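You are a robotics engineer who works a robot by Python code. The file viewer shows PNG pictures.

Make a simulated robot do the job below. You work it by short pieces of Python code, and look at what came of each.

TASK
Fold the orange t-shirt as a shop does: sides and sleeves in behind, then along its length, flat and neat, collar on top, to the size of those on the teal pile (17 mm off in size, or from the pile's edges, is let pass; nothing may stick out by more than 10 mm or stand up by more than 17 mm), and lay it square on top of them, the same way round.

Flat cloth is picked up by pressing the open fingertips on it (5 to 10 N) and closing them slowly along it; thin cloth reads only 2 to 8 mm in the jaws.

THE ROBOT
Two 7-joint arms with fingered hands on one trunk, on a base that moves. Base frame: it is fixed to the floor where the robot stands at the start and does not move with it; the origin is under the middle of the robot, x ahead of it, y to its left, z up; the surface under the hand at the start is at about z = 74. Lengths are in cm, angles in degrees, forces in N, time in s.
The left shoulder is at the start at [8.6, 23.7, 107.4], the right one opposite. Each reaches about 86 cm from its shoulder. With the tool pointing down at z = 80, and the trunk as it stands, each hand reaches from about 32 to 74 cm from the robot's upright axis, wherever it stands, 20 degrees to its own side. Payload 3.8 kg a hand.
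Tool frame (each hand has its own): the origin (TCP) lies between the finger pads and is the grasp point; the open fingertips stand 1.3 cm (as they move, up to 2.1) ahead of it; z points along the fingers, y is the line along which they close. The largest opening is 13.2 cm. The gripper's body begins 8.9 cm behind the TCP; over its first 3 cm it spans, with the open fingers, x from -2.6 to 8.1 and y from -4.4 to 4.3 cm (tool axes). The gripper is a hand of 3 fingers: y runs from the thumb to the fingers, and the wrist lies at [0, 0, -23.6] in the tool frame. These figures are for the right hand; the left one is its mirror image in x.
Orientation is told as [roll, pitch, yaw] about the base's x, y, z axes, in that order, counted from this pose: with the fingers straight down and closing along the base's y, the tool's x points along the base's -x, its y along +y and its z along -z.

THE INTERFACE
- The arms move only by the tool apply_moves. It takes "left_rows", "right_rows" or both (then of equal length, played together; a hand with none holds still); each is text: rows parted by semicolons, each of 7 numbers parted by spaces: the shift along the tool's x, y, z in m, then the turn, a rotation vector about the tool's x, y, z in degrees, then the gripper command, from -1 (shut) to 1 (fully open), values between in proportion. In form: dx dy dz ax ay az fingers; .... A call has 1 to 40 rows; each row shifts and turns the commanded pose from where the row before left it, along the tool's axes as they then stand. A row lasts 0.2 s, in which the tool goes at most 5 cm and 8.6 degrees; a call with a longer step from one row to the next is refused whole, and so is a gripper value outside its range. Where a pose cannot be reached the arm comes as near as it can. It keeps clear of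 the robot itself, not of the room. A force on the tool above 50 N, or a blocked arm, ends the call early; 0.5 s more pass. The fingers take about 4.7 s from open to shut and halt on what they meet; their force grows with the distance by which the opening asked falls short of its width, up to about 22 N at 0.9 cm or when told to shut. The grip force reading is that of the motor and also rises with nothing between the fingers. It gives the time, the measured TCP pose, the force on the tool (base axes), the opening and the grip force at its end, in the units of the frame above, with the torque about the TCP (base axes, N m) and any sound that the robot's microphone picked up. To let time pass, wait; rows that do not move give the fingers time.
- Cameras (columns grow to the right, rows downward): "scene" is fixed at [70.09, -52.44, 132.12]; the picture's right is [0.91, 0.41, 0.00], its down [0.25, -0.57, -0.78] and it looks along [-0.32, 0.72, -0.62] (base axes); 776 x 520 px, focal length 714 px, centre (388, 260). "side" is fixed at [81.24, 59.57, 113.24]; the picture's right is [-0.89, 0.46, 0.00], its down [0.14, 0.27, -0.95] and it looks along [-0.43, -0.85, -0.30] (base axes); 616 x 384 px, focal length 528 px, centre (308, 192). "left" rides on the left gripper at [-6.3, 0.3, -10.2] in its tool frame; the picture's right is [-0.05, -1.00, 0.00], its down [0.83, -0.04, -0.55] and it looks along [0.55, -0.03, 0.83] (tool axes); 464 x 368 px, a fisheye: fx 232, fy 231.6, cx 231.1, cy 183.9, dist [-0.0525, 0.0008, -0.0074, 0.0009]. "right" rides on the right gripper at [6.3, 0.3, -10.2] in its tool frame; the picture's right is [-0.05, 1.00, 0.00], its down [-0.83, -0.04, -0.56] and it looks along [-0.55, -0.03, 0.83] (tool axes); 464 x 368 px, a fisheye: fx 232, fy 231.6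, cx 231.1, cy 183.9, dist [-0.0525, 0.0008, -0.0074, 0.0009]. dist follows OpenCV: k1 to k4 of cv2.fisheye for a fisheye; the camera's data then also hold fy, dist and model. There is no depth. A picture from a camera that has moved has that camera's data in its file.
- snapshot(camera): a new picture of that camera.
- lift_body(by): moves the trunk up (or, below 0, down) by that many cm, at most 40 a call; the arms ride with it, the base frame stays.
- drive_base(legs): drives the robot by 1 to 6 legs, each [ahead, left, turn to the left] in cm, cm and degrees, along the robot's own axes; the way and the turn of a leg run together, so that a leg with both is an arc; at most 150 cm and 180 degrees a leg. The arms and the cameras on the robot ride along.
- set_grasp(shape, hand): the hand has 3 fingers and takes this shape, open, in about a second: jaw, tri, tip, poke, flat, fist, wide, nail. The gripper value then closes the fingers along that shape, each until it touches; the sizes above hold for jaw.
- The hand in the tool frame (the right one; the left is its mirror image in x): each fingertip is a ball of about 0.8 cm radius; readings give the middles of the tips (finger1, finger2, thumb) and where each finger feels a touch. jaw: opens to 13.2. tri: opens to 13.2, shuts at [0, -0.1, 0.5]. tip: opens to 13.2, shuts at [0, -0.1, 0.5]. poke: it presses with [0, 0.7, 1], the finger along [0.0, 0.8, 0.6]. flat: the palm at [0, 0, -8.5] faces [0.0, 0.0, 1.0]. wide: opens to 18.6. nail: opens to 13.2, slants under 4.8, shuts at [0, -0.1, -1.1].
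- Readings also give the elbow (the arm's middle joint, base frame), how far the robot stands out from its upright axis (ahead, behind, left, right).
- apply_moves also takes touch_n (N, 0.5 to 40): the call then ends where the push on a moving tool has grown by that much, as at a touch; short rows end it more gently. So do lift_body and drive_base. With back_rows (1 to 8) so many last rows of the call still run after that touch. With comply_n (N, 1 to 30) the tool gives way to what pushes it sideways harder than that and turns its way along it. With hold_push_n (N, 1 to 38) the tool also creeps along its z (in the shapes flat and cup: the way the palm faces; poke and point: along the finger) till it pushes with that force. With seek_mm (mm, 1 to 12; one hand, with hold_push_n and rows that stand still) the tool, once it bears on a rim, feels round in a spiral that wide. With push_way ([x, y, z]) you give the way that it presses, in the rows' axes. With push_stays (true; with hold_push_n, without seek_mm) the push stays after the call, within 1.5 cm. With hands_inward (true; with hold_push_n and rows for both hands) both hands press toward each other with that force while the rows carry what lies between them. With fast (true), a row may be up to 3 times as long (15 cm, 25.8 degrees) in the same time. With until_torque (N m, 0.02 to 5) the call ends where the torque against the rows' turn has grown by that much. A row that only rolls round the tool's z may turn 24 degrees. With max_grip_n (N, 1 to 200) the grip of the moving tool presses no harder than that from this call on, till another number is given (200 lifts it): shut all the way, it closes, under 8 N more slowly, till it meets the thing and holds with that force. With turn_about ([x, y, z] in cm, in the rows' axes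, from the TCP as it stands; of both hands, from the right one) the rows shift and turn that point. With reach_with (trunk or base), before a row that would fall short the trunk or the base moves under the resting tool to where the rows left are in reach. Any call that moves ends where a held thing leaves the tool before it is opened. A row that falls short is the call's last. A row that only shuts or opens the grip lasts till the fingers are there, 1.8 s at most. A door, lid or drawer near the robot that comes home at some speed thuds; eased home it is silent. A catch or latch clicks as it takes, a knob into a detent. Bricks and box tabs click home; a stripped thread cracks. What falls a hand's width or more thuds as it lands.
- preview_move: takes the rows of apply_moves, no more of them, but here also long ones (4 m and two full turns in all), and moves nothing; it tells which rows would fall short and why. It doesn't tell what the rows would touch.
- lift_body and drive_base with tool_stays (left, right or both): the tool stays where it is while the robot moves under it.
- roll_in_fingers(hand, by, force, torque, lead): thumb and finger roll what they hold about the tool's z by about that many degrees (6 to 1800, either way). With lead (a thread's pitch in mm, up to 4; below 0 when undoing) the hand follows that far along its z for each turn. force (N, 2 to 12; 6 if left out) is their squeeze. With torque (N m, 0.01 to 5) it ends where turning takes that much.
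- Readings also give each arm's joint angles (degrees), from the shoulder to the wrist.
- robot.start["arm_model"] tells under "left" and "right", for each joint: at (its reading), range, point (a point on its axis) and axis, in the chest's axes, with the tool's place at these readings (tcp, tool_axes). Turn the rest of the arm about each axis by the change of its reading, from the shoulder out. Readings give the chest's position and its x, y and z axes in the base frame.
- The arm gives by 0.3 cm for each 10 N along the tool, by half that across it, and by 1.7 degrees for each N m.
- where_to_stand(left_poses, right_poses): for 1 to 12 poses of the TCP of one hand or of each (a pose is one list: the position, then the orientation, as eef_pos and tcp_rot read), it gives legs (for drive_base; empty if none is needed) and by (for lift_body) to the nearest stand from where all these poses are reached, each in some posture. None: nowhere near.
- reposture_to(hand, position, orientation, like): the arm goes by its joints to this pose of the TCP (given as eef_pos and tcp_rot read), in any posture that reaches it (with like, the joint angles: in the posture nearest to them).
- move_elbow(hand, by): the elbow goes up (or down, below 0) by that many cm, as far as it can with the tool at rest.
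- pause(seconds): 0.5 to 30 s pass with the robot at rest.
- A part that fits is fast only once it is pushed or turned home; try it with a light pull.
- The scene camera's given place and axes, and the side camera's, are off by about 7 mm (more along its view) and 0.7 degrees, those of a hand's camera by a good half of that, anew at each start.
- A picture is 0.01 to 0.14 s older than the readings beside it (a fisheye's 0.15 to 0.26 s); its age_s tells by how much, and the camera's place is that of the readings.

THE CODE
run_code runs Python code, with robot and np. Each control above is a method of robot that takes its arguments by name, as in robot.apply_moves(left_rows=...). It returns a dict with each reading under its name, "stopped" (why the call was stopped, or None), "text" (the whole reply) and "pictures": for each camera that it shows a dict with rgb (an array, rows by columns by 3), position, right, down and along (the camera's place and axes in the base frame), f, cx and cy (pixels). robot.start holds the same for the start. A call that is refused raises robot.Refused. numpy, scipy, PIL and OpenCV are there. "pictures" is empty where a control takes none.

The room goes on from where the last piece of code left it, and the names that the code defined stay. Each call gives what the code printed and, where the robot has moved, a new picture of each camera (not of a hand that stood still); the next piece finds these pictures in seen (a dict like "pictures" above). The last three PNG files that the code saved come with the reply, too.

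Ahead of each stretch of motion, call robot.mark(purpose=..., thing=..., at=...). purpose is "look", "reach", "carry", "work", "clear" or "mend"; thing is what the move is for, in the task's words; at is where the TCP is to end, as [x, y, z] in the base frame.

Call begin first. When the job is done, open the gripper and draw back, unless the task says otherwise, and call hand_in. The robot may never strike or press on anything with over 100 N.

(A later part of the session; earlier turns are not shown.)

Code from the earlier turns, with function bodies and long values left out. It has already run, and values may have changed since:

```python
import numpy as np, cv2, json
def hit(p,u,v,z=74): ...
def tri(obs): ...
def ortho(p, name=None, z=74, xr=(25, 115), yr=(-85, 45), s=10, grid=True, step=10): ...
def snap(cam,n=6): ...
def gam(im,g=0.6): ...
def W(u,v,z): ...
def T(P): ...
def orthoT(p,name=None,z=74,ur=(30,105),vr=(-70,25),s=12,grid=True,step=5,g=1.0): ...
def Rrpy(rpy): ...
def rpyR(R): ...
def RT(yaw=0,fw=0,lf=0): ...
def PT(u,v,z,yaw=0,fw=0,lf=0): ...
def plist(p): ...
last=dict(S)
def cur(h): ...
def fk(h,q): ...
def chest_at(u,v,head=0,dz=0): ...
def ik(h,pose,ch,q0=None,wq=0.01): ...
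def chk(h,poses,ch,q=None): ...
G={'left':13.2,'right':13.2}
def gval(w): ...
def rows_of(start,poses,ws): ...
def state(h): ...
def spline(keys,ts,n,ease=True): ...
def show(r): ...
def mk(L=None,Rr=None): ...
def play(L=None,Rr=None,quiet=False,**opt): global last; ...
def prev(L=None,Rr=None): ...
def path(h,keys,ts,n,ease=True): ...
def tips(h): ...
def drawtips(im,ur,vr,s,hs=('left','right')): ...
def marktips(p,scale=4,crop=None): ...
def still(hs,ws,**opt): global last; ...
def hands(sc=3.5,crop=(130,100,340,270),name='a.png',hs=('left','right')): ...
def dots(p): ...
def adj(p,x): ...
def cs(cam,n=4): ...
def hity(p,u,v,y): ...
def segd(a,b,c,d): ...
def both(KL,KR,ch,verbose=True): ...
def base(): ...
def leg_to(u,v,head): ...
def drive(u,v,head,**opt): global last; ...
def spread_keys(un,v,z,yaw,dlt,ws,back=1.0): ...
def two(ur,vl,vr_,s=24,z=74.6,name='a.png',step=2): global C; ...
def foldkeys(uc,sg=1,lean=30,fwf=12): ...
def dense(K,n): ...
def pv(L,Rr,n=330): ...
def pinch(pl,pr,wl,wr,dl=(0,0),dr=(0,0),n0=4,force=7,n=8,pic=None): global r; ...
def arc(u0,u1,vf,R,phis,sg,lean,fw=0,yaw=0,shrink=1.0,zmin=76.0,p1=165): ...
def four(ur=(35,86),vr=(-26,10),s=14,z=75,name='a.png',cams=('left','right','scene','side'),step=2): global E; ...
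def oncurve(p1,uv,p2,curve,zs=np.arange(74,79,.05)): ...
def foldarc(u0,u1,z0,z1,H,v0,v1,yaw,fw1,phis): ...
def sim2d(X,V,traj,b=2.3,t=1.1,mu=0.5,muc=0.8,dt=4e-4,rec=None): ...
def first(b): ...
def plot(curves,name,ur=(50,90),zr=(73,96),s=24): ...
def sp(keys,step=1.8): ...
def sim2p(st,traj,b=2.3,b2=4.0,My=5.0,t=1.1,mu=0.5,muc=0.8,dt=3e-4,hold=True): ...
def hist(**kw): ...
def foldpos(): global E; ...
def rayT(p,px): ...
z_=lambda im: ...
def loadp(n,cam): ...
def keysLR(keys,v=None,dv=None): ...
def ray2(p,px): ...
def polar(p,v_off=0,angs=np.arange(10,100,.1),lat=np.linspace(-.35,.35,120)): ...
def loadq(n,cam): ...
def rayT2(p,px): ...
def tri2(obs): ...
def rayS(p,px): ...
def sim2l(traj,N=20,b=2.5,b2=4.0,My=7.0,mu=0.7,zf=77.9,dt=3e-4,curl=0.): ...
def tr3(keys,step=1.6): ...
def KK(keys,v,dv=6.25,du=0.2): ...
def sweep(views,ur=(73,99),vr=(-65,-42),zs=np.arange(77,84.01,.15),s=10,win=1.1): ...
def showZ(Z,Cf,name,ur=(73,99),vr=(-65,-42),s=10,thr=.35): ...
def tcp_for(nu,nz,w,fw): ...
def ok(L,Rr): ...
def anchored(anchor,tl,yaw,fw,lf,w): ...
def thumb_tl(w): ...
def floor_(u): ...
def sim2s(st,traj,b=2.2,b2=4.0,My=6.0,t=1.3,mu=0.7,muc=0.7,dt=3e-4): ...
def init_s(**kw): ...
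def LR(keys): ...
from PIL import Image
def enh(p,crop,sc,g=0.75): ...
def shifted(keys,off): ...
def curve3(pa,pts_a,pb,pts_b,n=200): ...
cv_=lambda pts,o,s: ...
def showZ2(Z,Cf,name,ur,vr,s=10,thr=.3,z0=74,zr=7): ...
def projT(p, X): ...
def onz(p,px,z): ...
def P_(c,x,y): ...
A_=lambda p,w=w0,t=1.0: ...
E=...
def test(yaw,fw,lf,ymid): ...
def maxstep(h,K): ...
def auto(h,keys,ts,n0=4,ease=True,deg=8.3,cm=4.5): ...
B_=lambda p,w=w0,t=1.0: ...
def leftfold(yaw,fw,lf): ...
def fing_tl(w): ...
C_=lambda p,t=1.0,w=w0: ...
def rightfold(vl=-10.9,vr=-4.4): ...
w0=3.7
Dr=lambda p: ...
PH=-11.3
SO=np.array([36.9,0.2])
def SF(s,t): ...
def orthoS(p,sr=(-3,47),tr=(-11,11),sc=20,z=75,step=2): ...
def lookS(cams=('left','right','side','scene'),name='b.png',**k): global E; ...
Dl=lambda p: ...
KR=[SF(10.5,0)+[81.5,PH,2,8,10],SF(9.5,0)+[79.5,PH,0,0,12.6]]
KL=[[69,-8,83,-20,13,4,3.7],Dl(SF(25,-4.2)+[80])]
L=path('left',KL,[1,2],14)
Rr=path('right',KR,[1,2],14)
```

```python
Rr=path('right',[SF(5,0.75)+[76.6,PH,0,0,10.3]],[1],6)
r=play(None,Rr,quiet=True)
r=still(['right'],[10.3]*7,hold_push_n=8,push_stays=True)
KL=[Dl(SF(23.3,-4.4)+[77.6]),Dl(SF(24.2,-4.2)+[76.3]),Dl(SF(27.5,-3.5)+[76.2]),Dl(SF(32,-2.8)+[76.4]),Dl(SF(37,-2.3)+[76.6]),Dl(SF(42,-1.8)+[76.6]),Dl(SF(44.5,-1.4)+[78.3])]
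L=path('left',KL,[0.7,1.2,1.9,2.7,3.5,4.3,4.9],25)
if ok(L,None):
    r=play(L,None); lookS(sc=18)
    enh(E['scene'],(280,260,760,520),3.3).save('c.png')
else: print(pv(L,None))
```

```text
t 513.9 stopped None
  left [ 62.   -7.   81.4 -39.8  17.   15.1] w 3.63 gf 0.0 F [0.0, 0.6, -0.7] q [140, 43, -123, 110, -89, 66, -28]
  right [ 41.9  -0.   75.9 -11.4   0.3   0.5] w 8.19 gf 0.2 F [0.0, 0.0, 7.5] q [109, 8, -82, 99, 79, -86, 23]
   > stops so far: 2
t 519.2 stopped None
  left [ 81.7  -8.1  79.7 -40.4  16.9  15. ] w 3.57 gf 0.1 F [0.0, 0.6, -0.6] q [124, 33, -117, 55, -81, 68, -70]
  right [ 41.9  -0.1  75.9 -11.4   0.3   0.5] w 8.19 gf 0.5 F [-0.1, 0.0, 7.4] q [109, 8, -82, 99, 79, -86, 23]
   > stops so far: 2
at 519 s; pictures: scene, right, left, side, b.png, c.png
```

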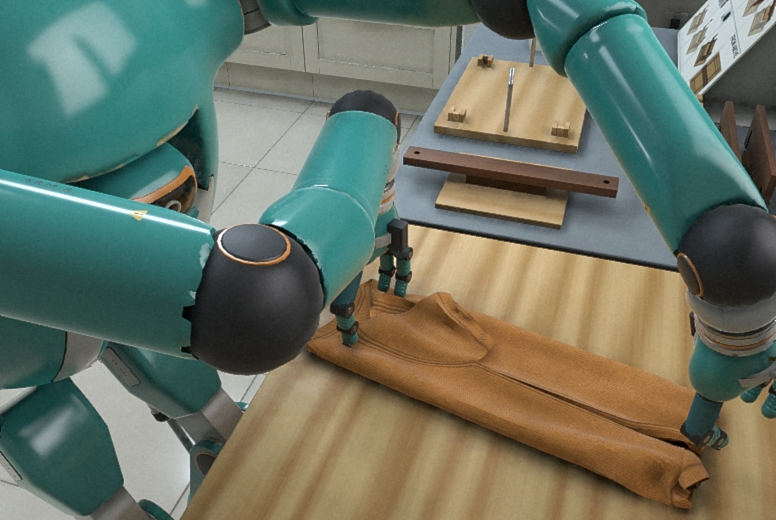

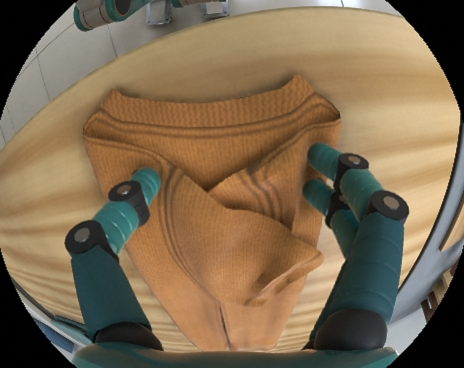

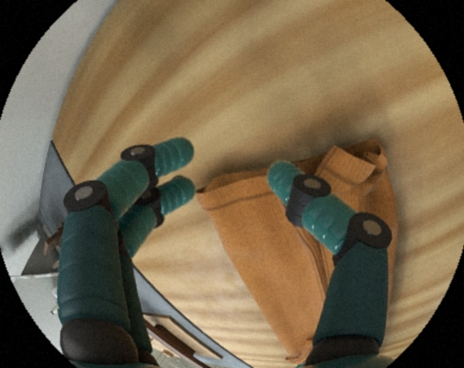

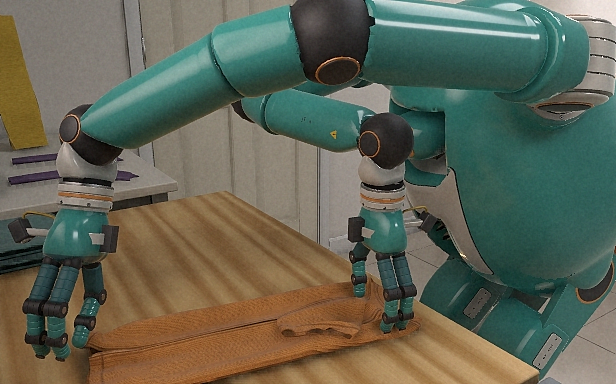

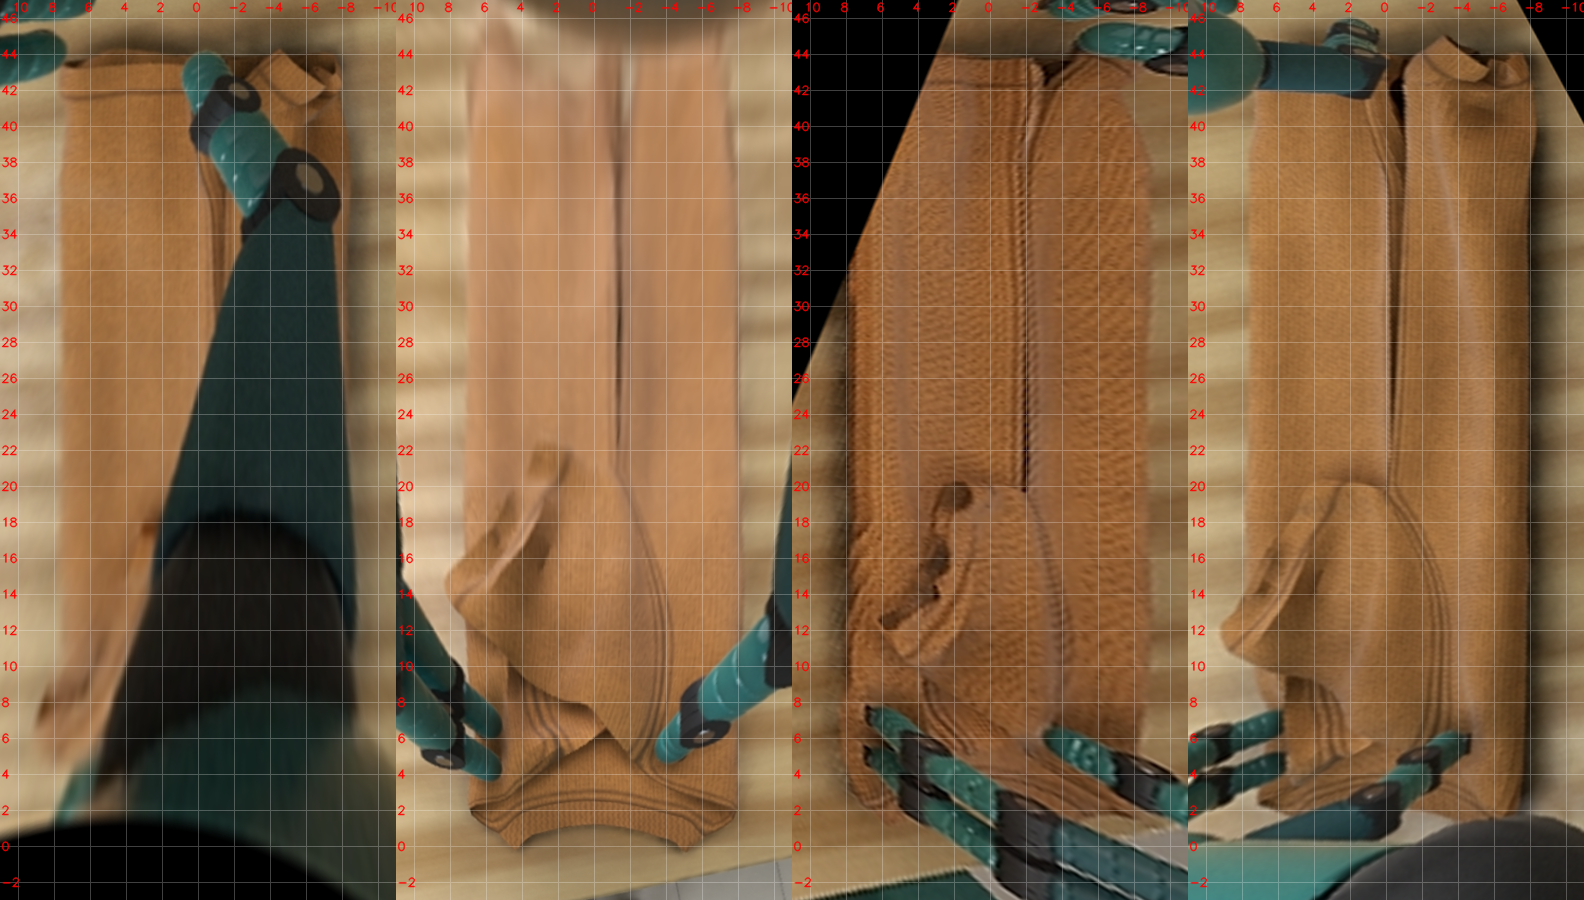

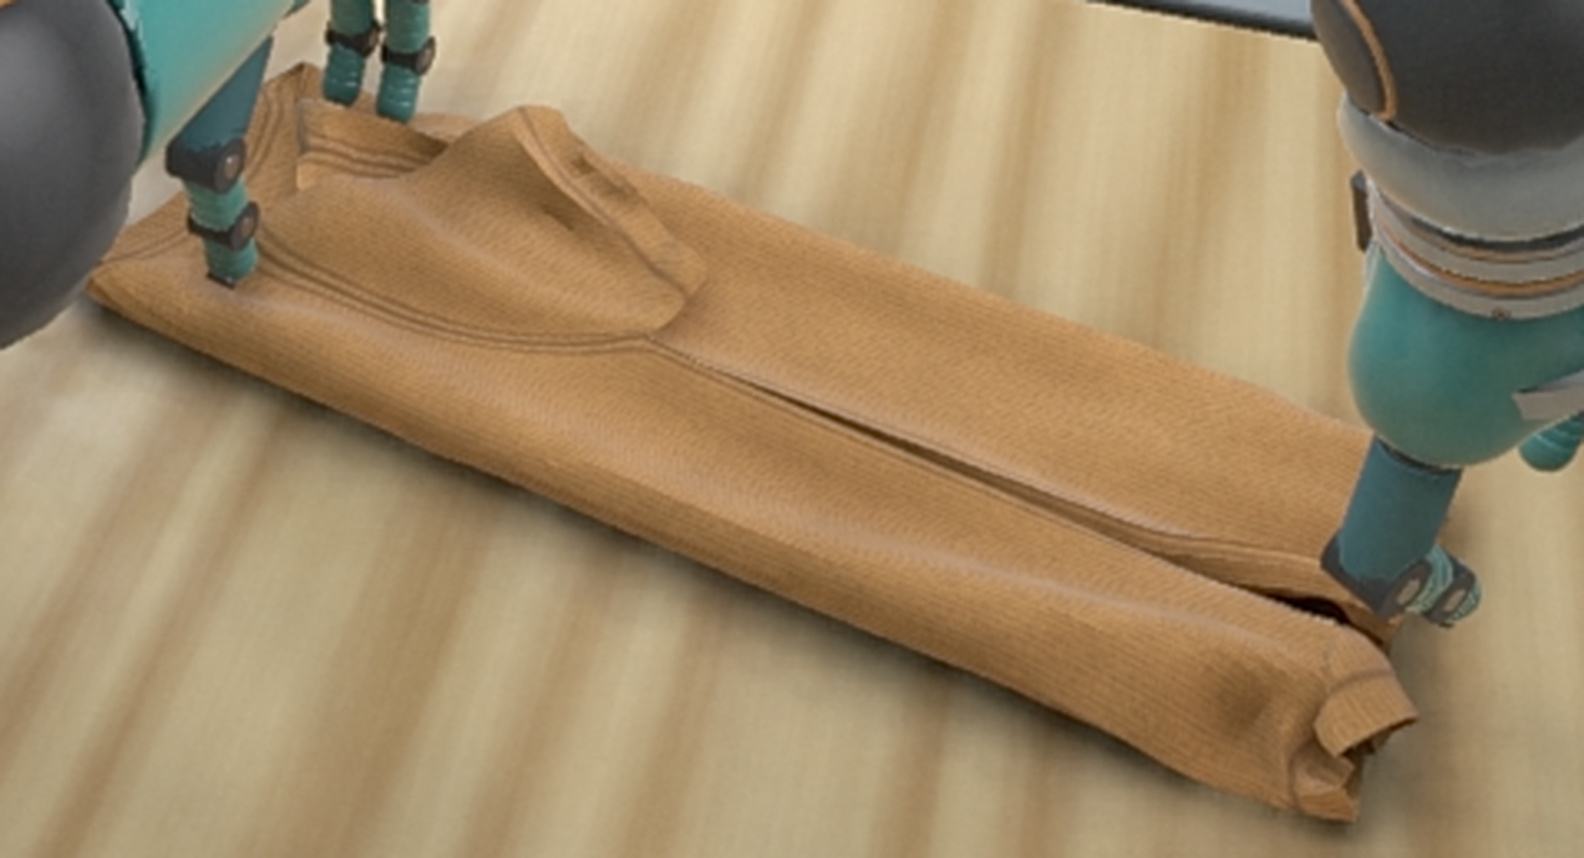

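```python
print(last['text'][:1500])
print(tips('right')); print(G, gval(10.3), gval(10),gval(12.6),gval(8.19))
enh(E['right'],(60,50,370,368),3.5).save('a.png')
enh(E['left'],(180,100,420,368),4).save('b.png')
enh(E['side'],(70,260,440,384),4).save('c.png')
```

```text
clock: 519.2
left_eef_pos: [82.08, 1.05, 79.67]
left_tcp_rot: [22.4, -3.1, -34.6]
left_force: [0.0, 0.6, -0.6]
left_torque: [-0.07, -0.01, -0.04]
left_gripper_width: 3.57
left_grip_force: 0.1
left_shape: jaw
left_fingertips: [[-1.2, 2.78, 0.59], [1.19, 2.69, 0.53], [-0.05, -2.71, 0.41]]
left_joint angles: [123.8, 33.1, -116.9, 55.1, -80.6, 68.0, -69.8]
left_elbow: [54.51, 11.9, 112.52]
right_eef_pos: [41.68, 4.62, 75.93]
right_tcp_rot: [0.5, -0.2, -5.0]
right_force: [-0.1, 0.0, 7.4]
right_still pressing with: 8
right_torque: [0.29, 0.07, 0.07]
right_gripper_width: 8.19
right_grip_force: 0.5
right_shape: jaw
right_fingertips: [[1.24, 4.94, 0.49], [-1.17, 4.95, 0.48], [0.03, -4.98, 0.4]]
right_joint angles: [109.3, 7.9, -81.7, 98.8, 78.6, -85.6, 22.9]
right_elbow: [48.0, -24.69, 102.2]
left joints allow a turn about the tool's z of: [100.0, -250.0]
trunk travel left (down, up): [-37.7, 10.5]
robot x, y, heading: [11.18, -7.5, -6.7]
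stands out: [75.0, 28.0, 32.0, 31.0]
chest position: [15.09, -8.2, 107.71]
chest axes: [[0.8892, -0.1032, -0.4458], [0.1153, 0.9933, 0.0001], [0.4428, -0.0515, 0.8951]]
stops so far: 2
[[41.7   5.04 75.48]
 [44.06  4.57 75.5 ]
 [40.92 -4.93 75.49]]
{'left': 3.7, 'right': 10.3} 0.5606060606060608 0.5151515151515151 0.9090909090909092 0.24090909090909096
at 519 s; pictures: a.png, b.png, c.png
```

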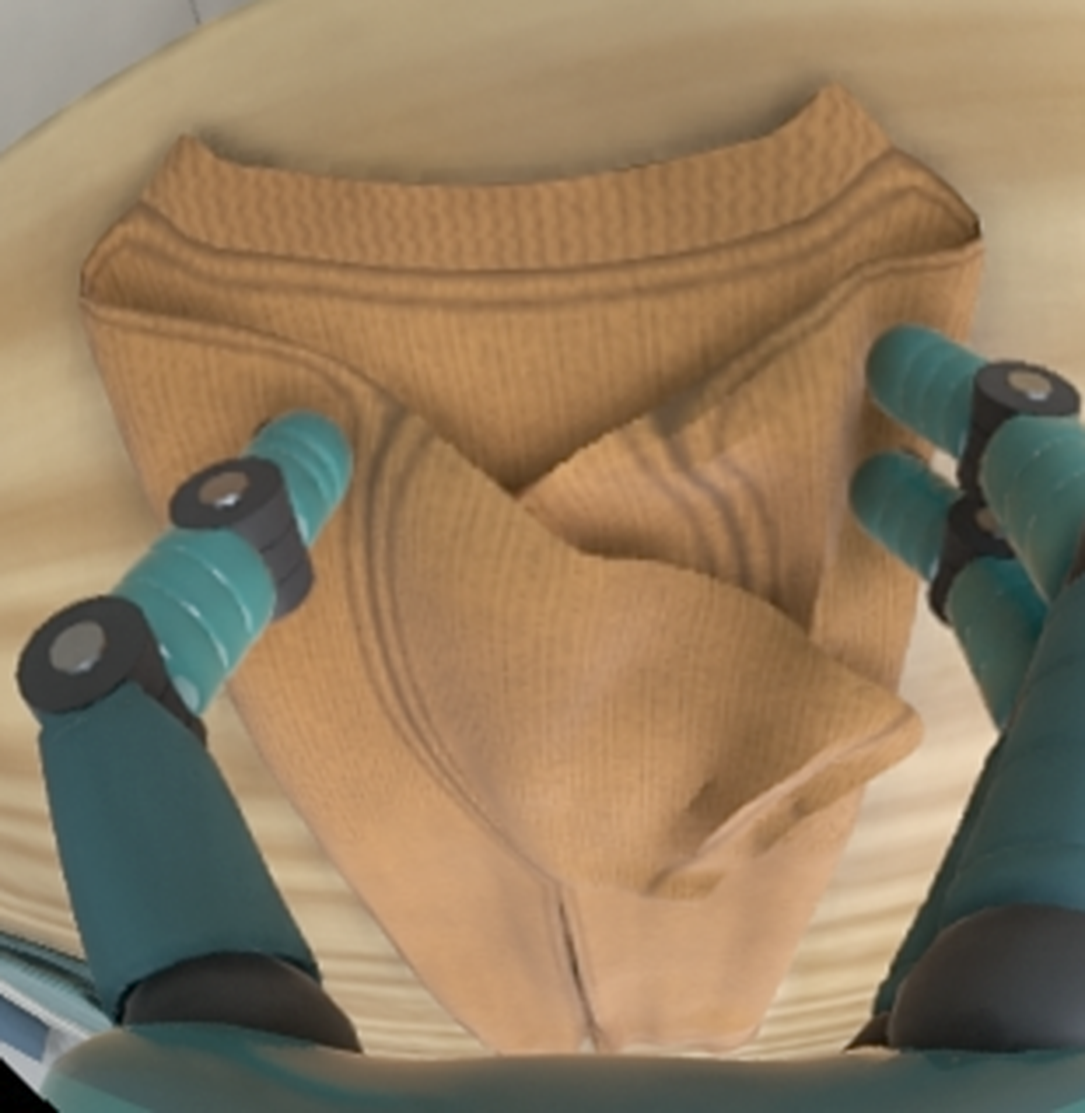

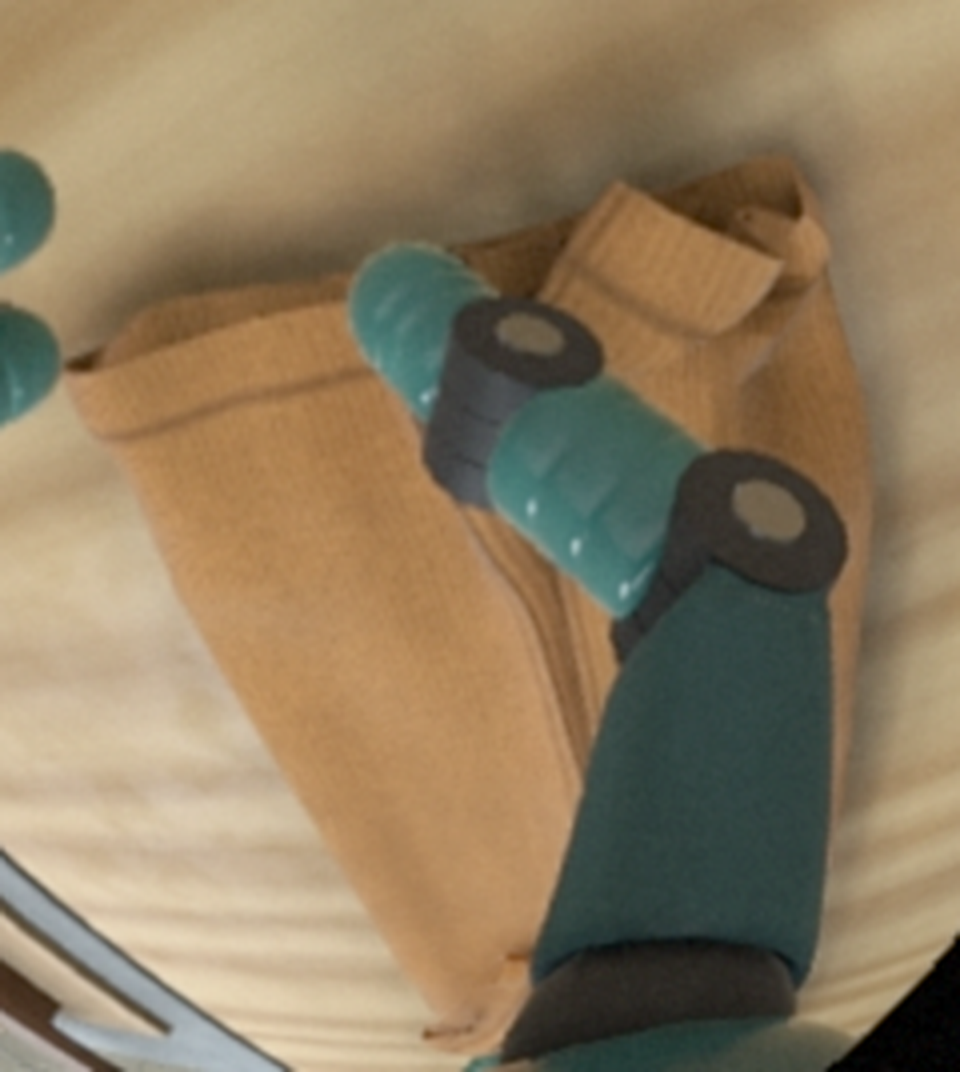

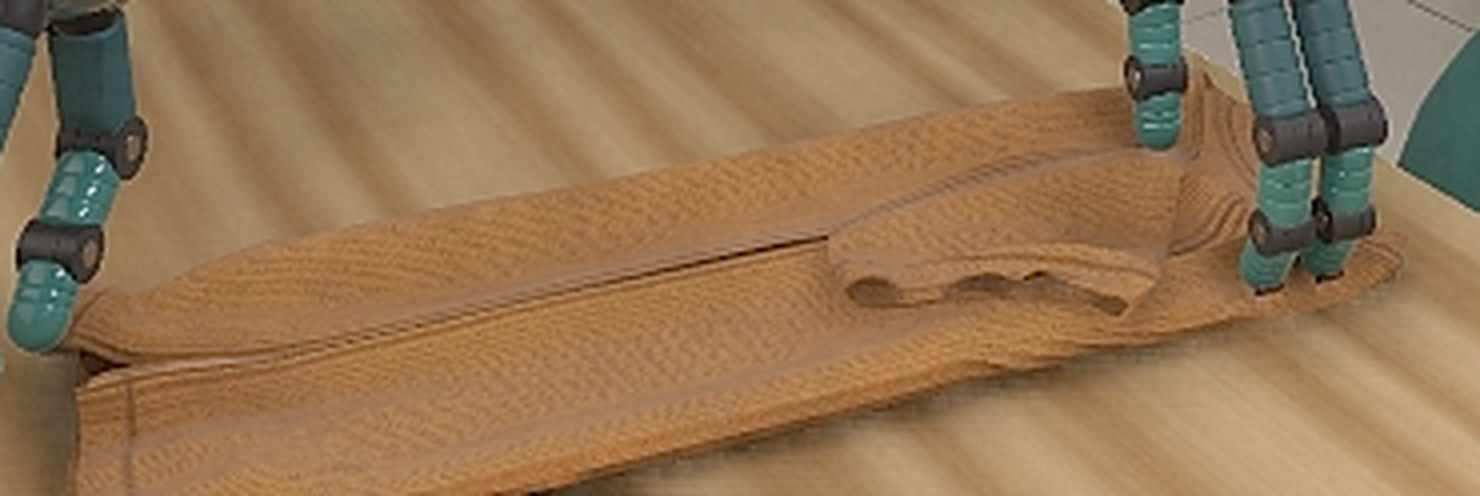

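```python
robot.mark(purpose='work',thing='orange t-shirt shoulders',at=[float(x) for x in W(*SF(5,-0.1),75.8)])
s=state('right'); K=[]
for i in range(1,11):
    f=min(1,i/8); q=s.copy(); p=np.array(SF(5,0.75-0.8*f)); q[0],q[1]=p+(s[:2]-np.array(SF(5,0.75))); q[6]=8.3+(12.0-8.3)*f; K.append(q)
K[0][6]=8.9
r=play(None,np.array(K),hold_push_n=5)
lookS(sc=18); print(tips('right'))
enh(E['right'],(30,50,400,368),3).save('a.png')
```

```text
t 521.7 stopped None
  left [ 81.7  -8.1  79.7 -40.4  17.   15.1] w 3.57 gf 0.1 F [0.1, 0.4, -1.0] q [124, 33, -117, 55, -81, 68, -70]
  right [ 41.8  -0.9  75.9 -11.5   0.2   0.1] w 12.15 gf 6.2 F [0.5, 0.3, 9.0] q [109, 9, -82, 100, 78, -86, 23]
   > stops so far: 2
[[41.97  5.97 75.29]
 [44.33  5.42 75.2 ]
 [40.53 -7.01 75.27]]
at 522 s; pictures: scene, right, side, b.png, a.png
```

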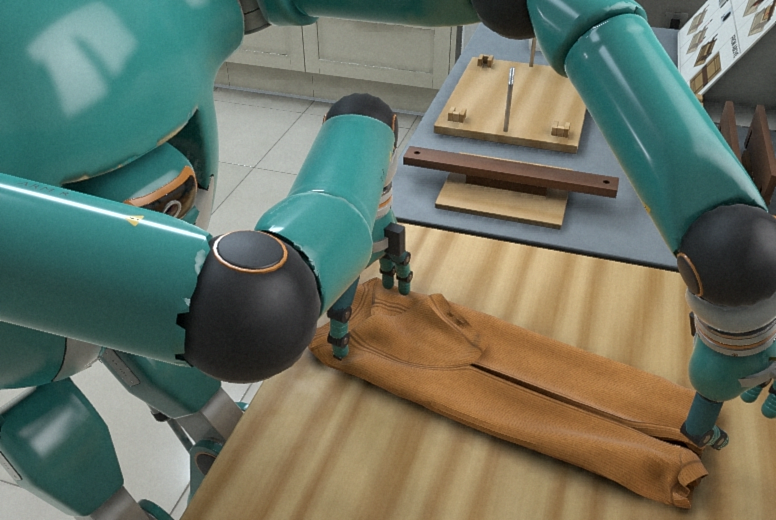

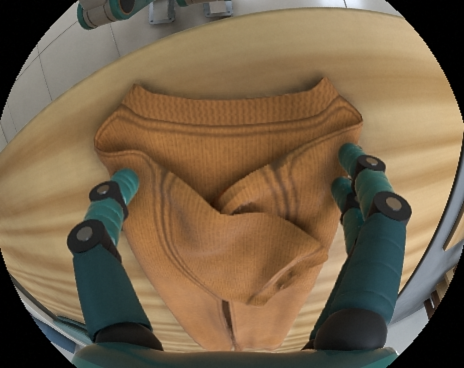

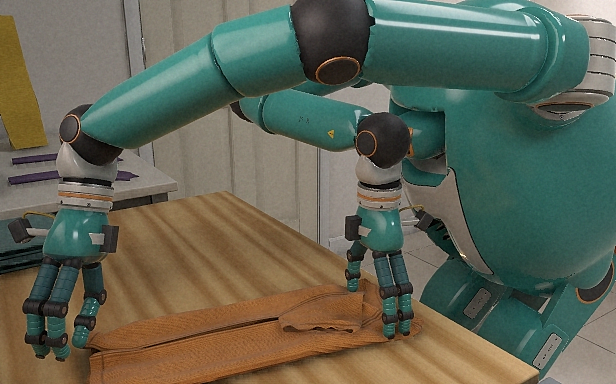

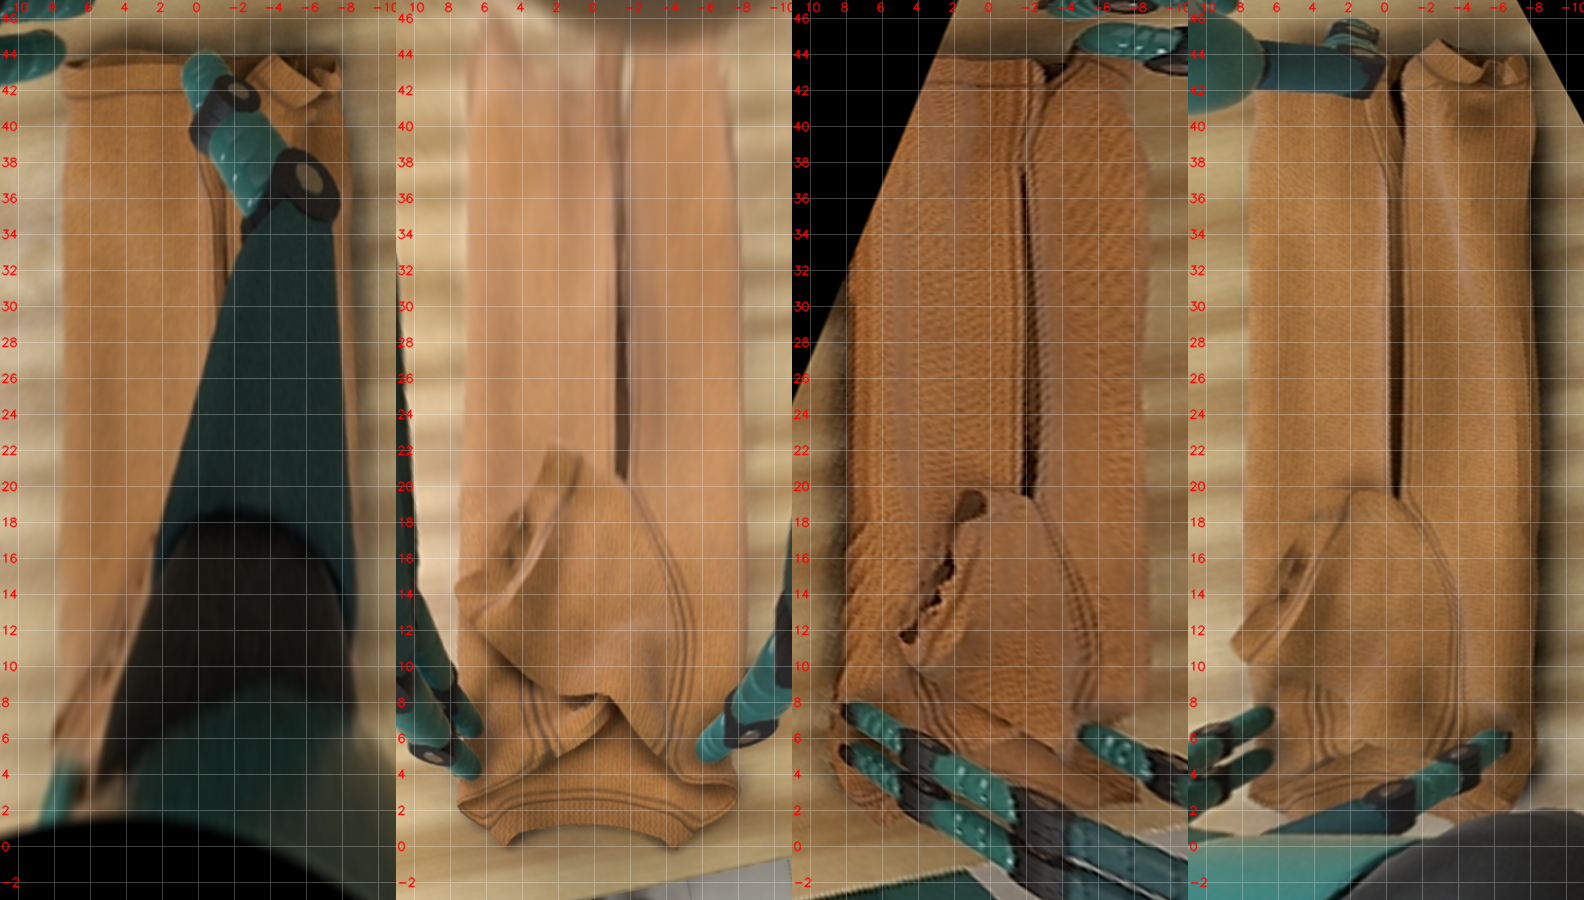

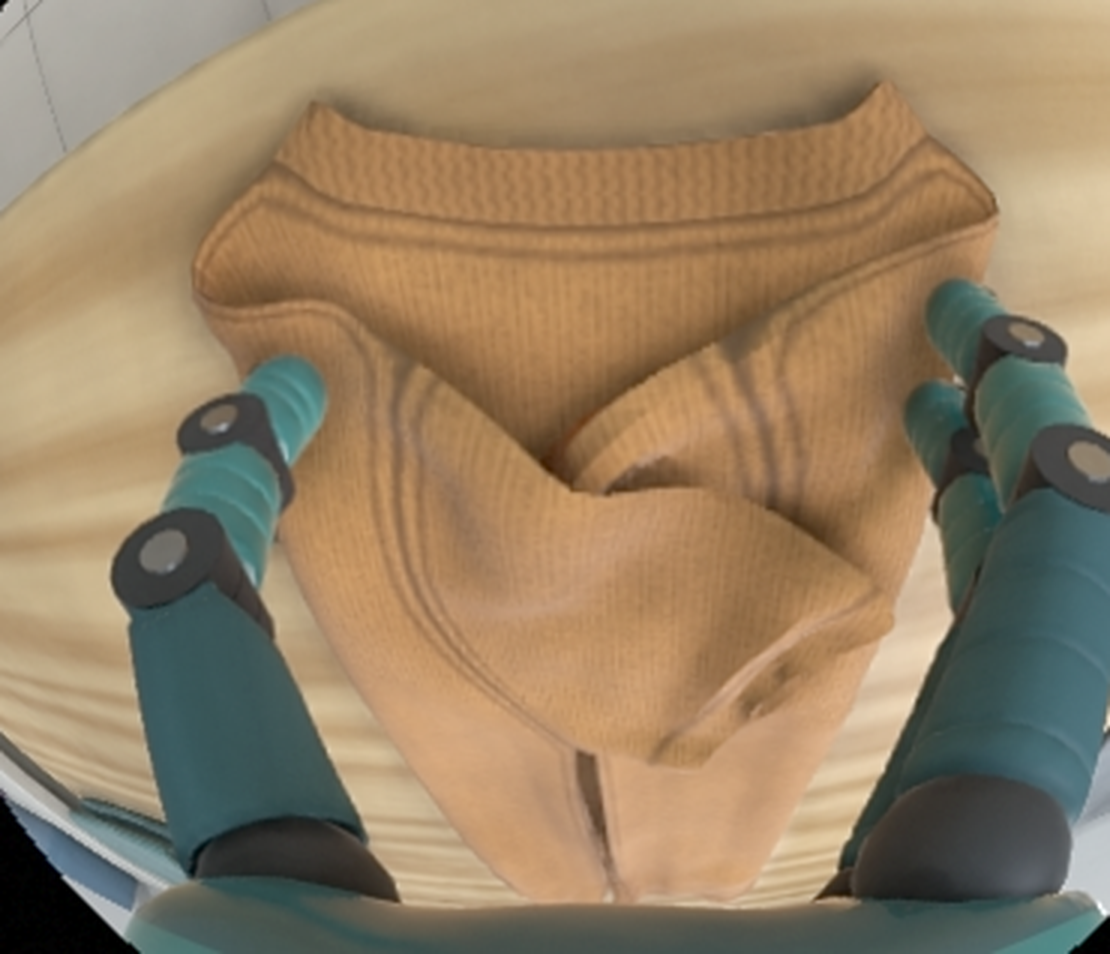

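```python
Dl=lambda p: anchored(p,thumb_tl(3.7),PH,16,18,3.7)
L=path('left',[Dl(SF(44,-4)+[80.3]),Dl(SF(43,-7.6)+[79.8])],[1,1.8],9)
if ok(L,None):
    robot.mark(purpose='mend',thing='orange t-shirt right hem corner',at=[float(x) for x in W(*SF(43.5,1),78)])
    r=play(L,None); lookS(cams=('left','side','scene'),sr=(32,48),tr=(-11,4),sc=36,z=76,step=1)
    enh(E['left'],(150,60,380,260),5).save('a.png')
    enh(E['scene'],(620,410,740,520),8).save('c.png')
else: print(pv(L,None))
```

```text
Traceback (most recent call last):
  File "code201", line 5, in <module>
    r=play(L,None); lookS(cams=('left','side','scene'),sr=(32,48),tr=(-11,4),sc=36,z=76,step=1)
  File "code6", line 38, in play
    r=robot.apply_moves(**mk(L,Rr),**opt); last=r
Refused: row 3 steps farther than a row can; nothing moved
at 522 s; pictures: scene, side
```

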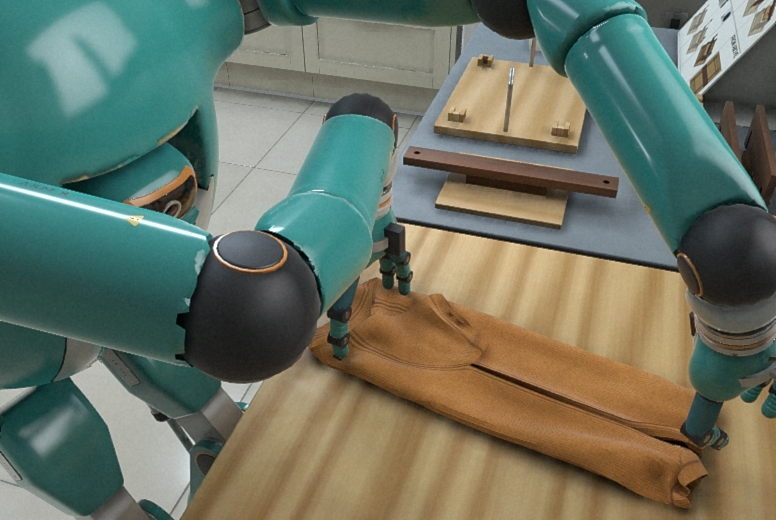

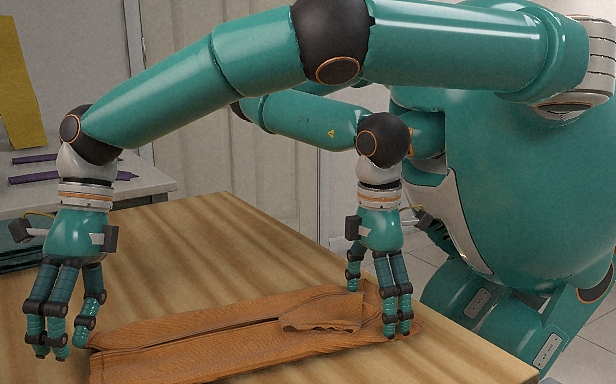

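```python
L=auto('left',[Dl(SF(44,-4)+[80.3]),Dl(SF(43,-7.6)+[79.8])],[1.3,2],n0=9)
if ok(L,None):
    r=play(L,None); lookS(cams=('left','side','scene'),sr=(32,48),tr=(-11,4),sc=36,z=76,step=1)
    enh(E['left'],(150,60,380,260),5).save('a.png')
    enh(E['scene'],(620,410,740,520),8).save('c.png')
else: print(pv(L,None))
```

```text
t 524.1 stopped None
  left [ 78.  -13.4  81.  -11.2  15.8  17.9] w 3.57 gf 0.1 F [0.3, 0.3, -0.9] q [128, 26, -119, 54, -76, 73, -36]
  right [ 41.8  -0.9  75.7 -11.6   0.3   0.1] w 11.61 gf 0.6 F [1.6, -0.3, 5.6] q [109, 9, -82, 100, 78, -86, 24]
   > stops so far: 2
at 524 s; pictures: scene, right, left, side, b.png, a.png, c.png
```

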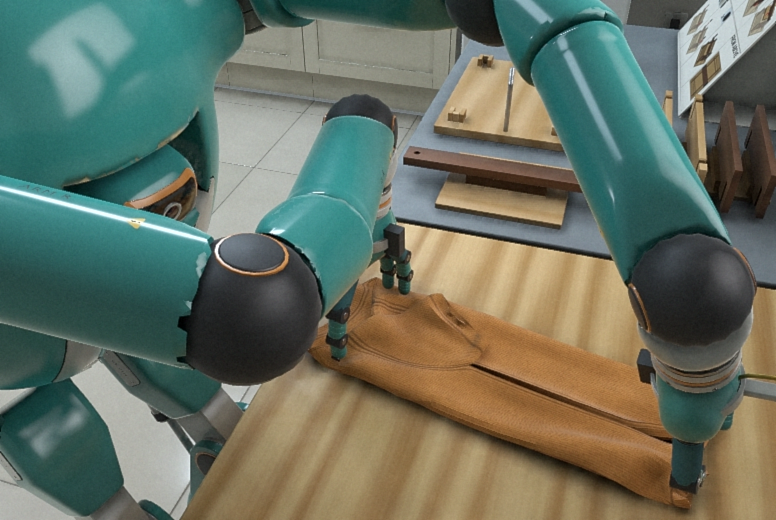

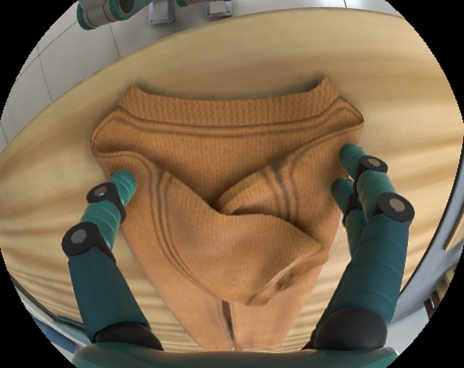

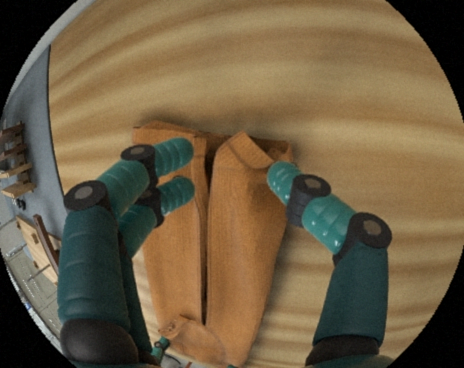

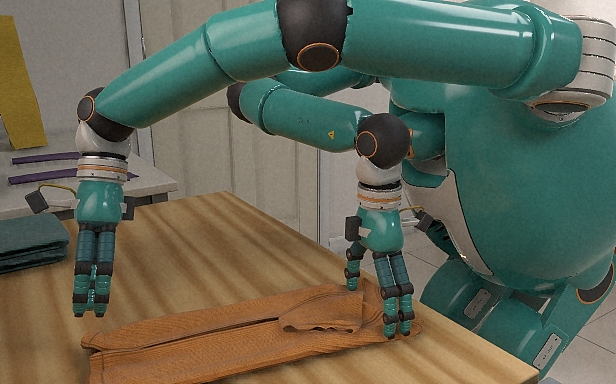

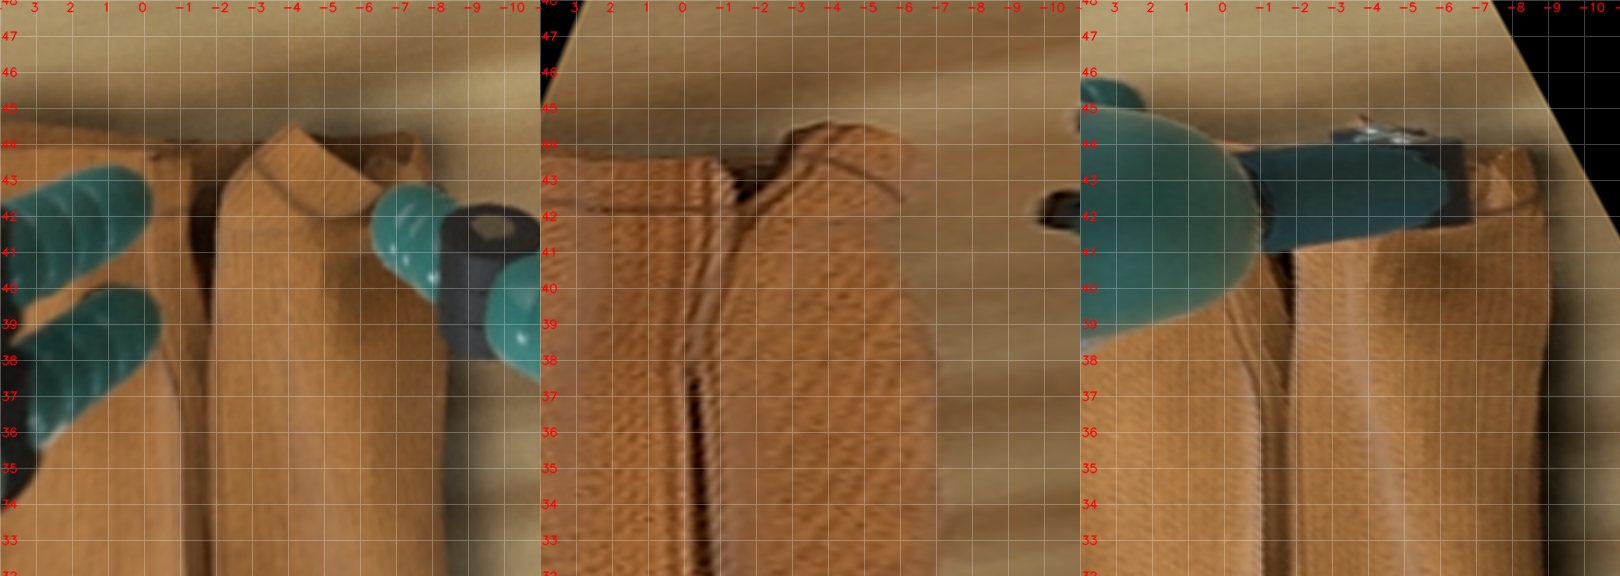

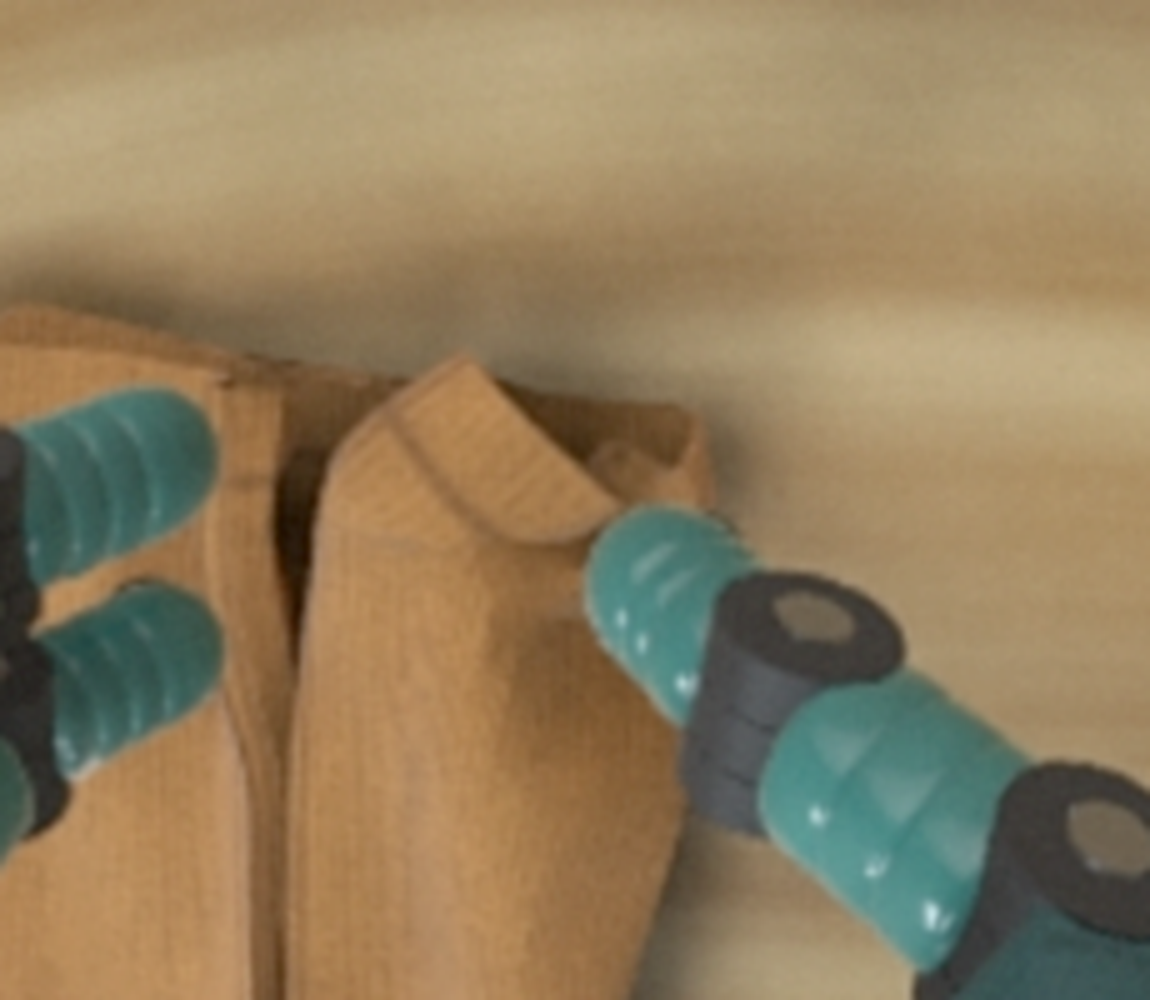

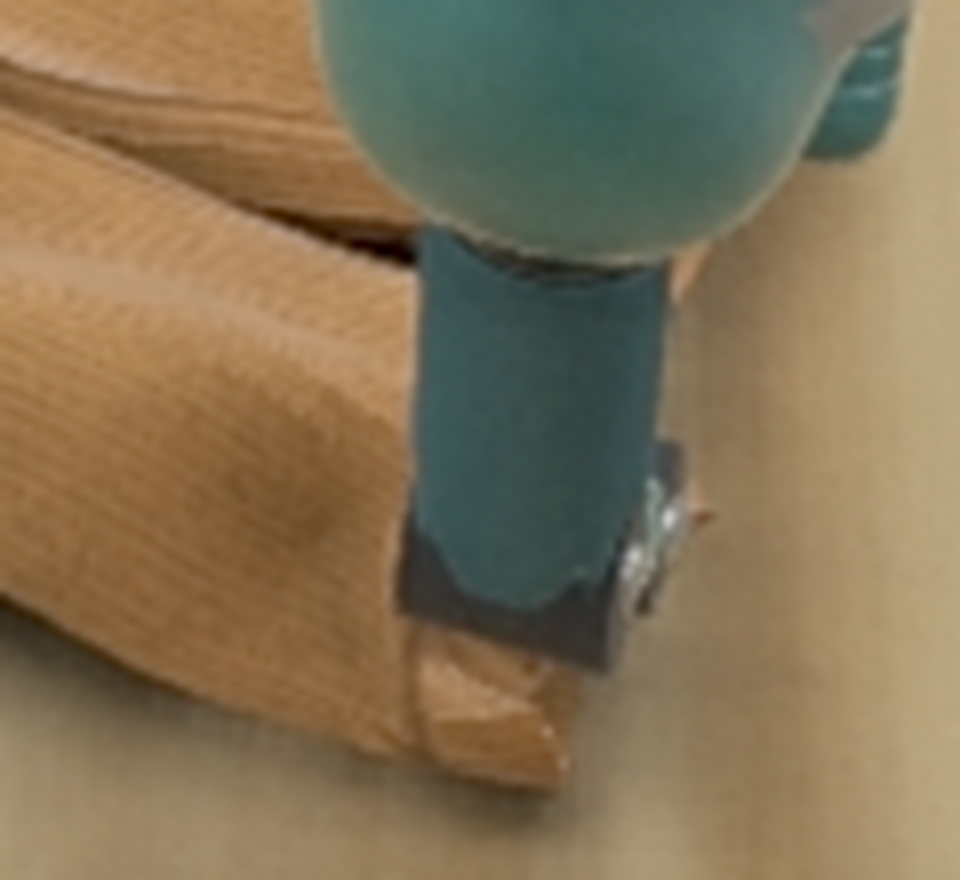

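```python
KL=[Dl(SF(43.1,-8.1)+[77.6]),Dl(SF(43.1,-7.7)+[76.3]),Dl(SF(43.2,-5.5)+[76.1]),Dl(SF(43.2,-3.2)+[76.0]),Dl(SF(43.0,-3.2)+[78.6])]
L=path('left',KL,[0.7,1.2,1.9,2.6,3.2],16)
if ok(L,None):
    r=play(L,None); lookS(cams=('left','side','scene'),sr=(32,48),tr=(-11,9),sc=30,z=75.5,step=1)
    enh(E['left'],(110,60,380,260),4).save('a.png')
else: print(pv(L,None))
```

```text
t 527.7 stopped None
  left [ 78.8  -9.   79.9 -11.2  16.3  18. ] w 3.57 gf 0.2 F [-0.2, 0.3, -0.9] q [128, 32, -120, 61, -80, 70, -35]
  right [ 41.8  -0.9  75.8 -11.6   0.3   0.1] w 11.61 gf 0.0 F [1.7, -0.2, 5.5] q [109, 9, -82, 100, 78, -86, 24]
   > stops so far: 2
at 528 s; pictures: scene, left, side, b.png, a.png
```

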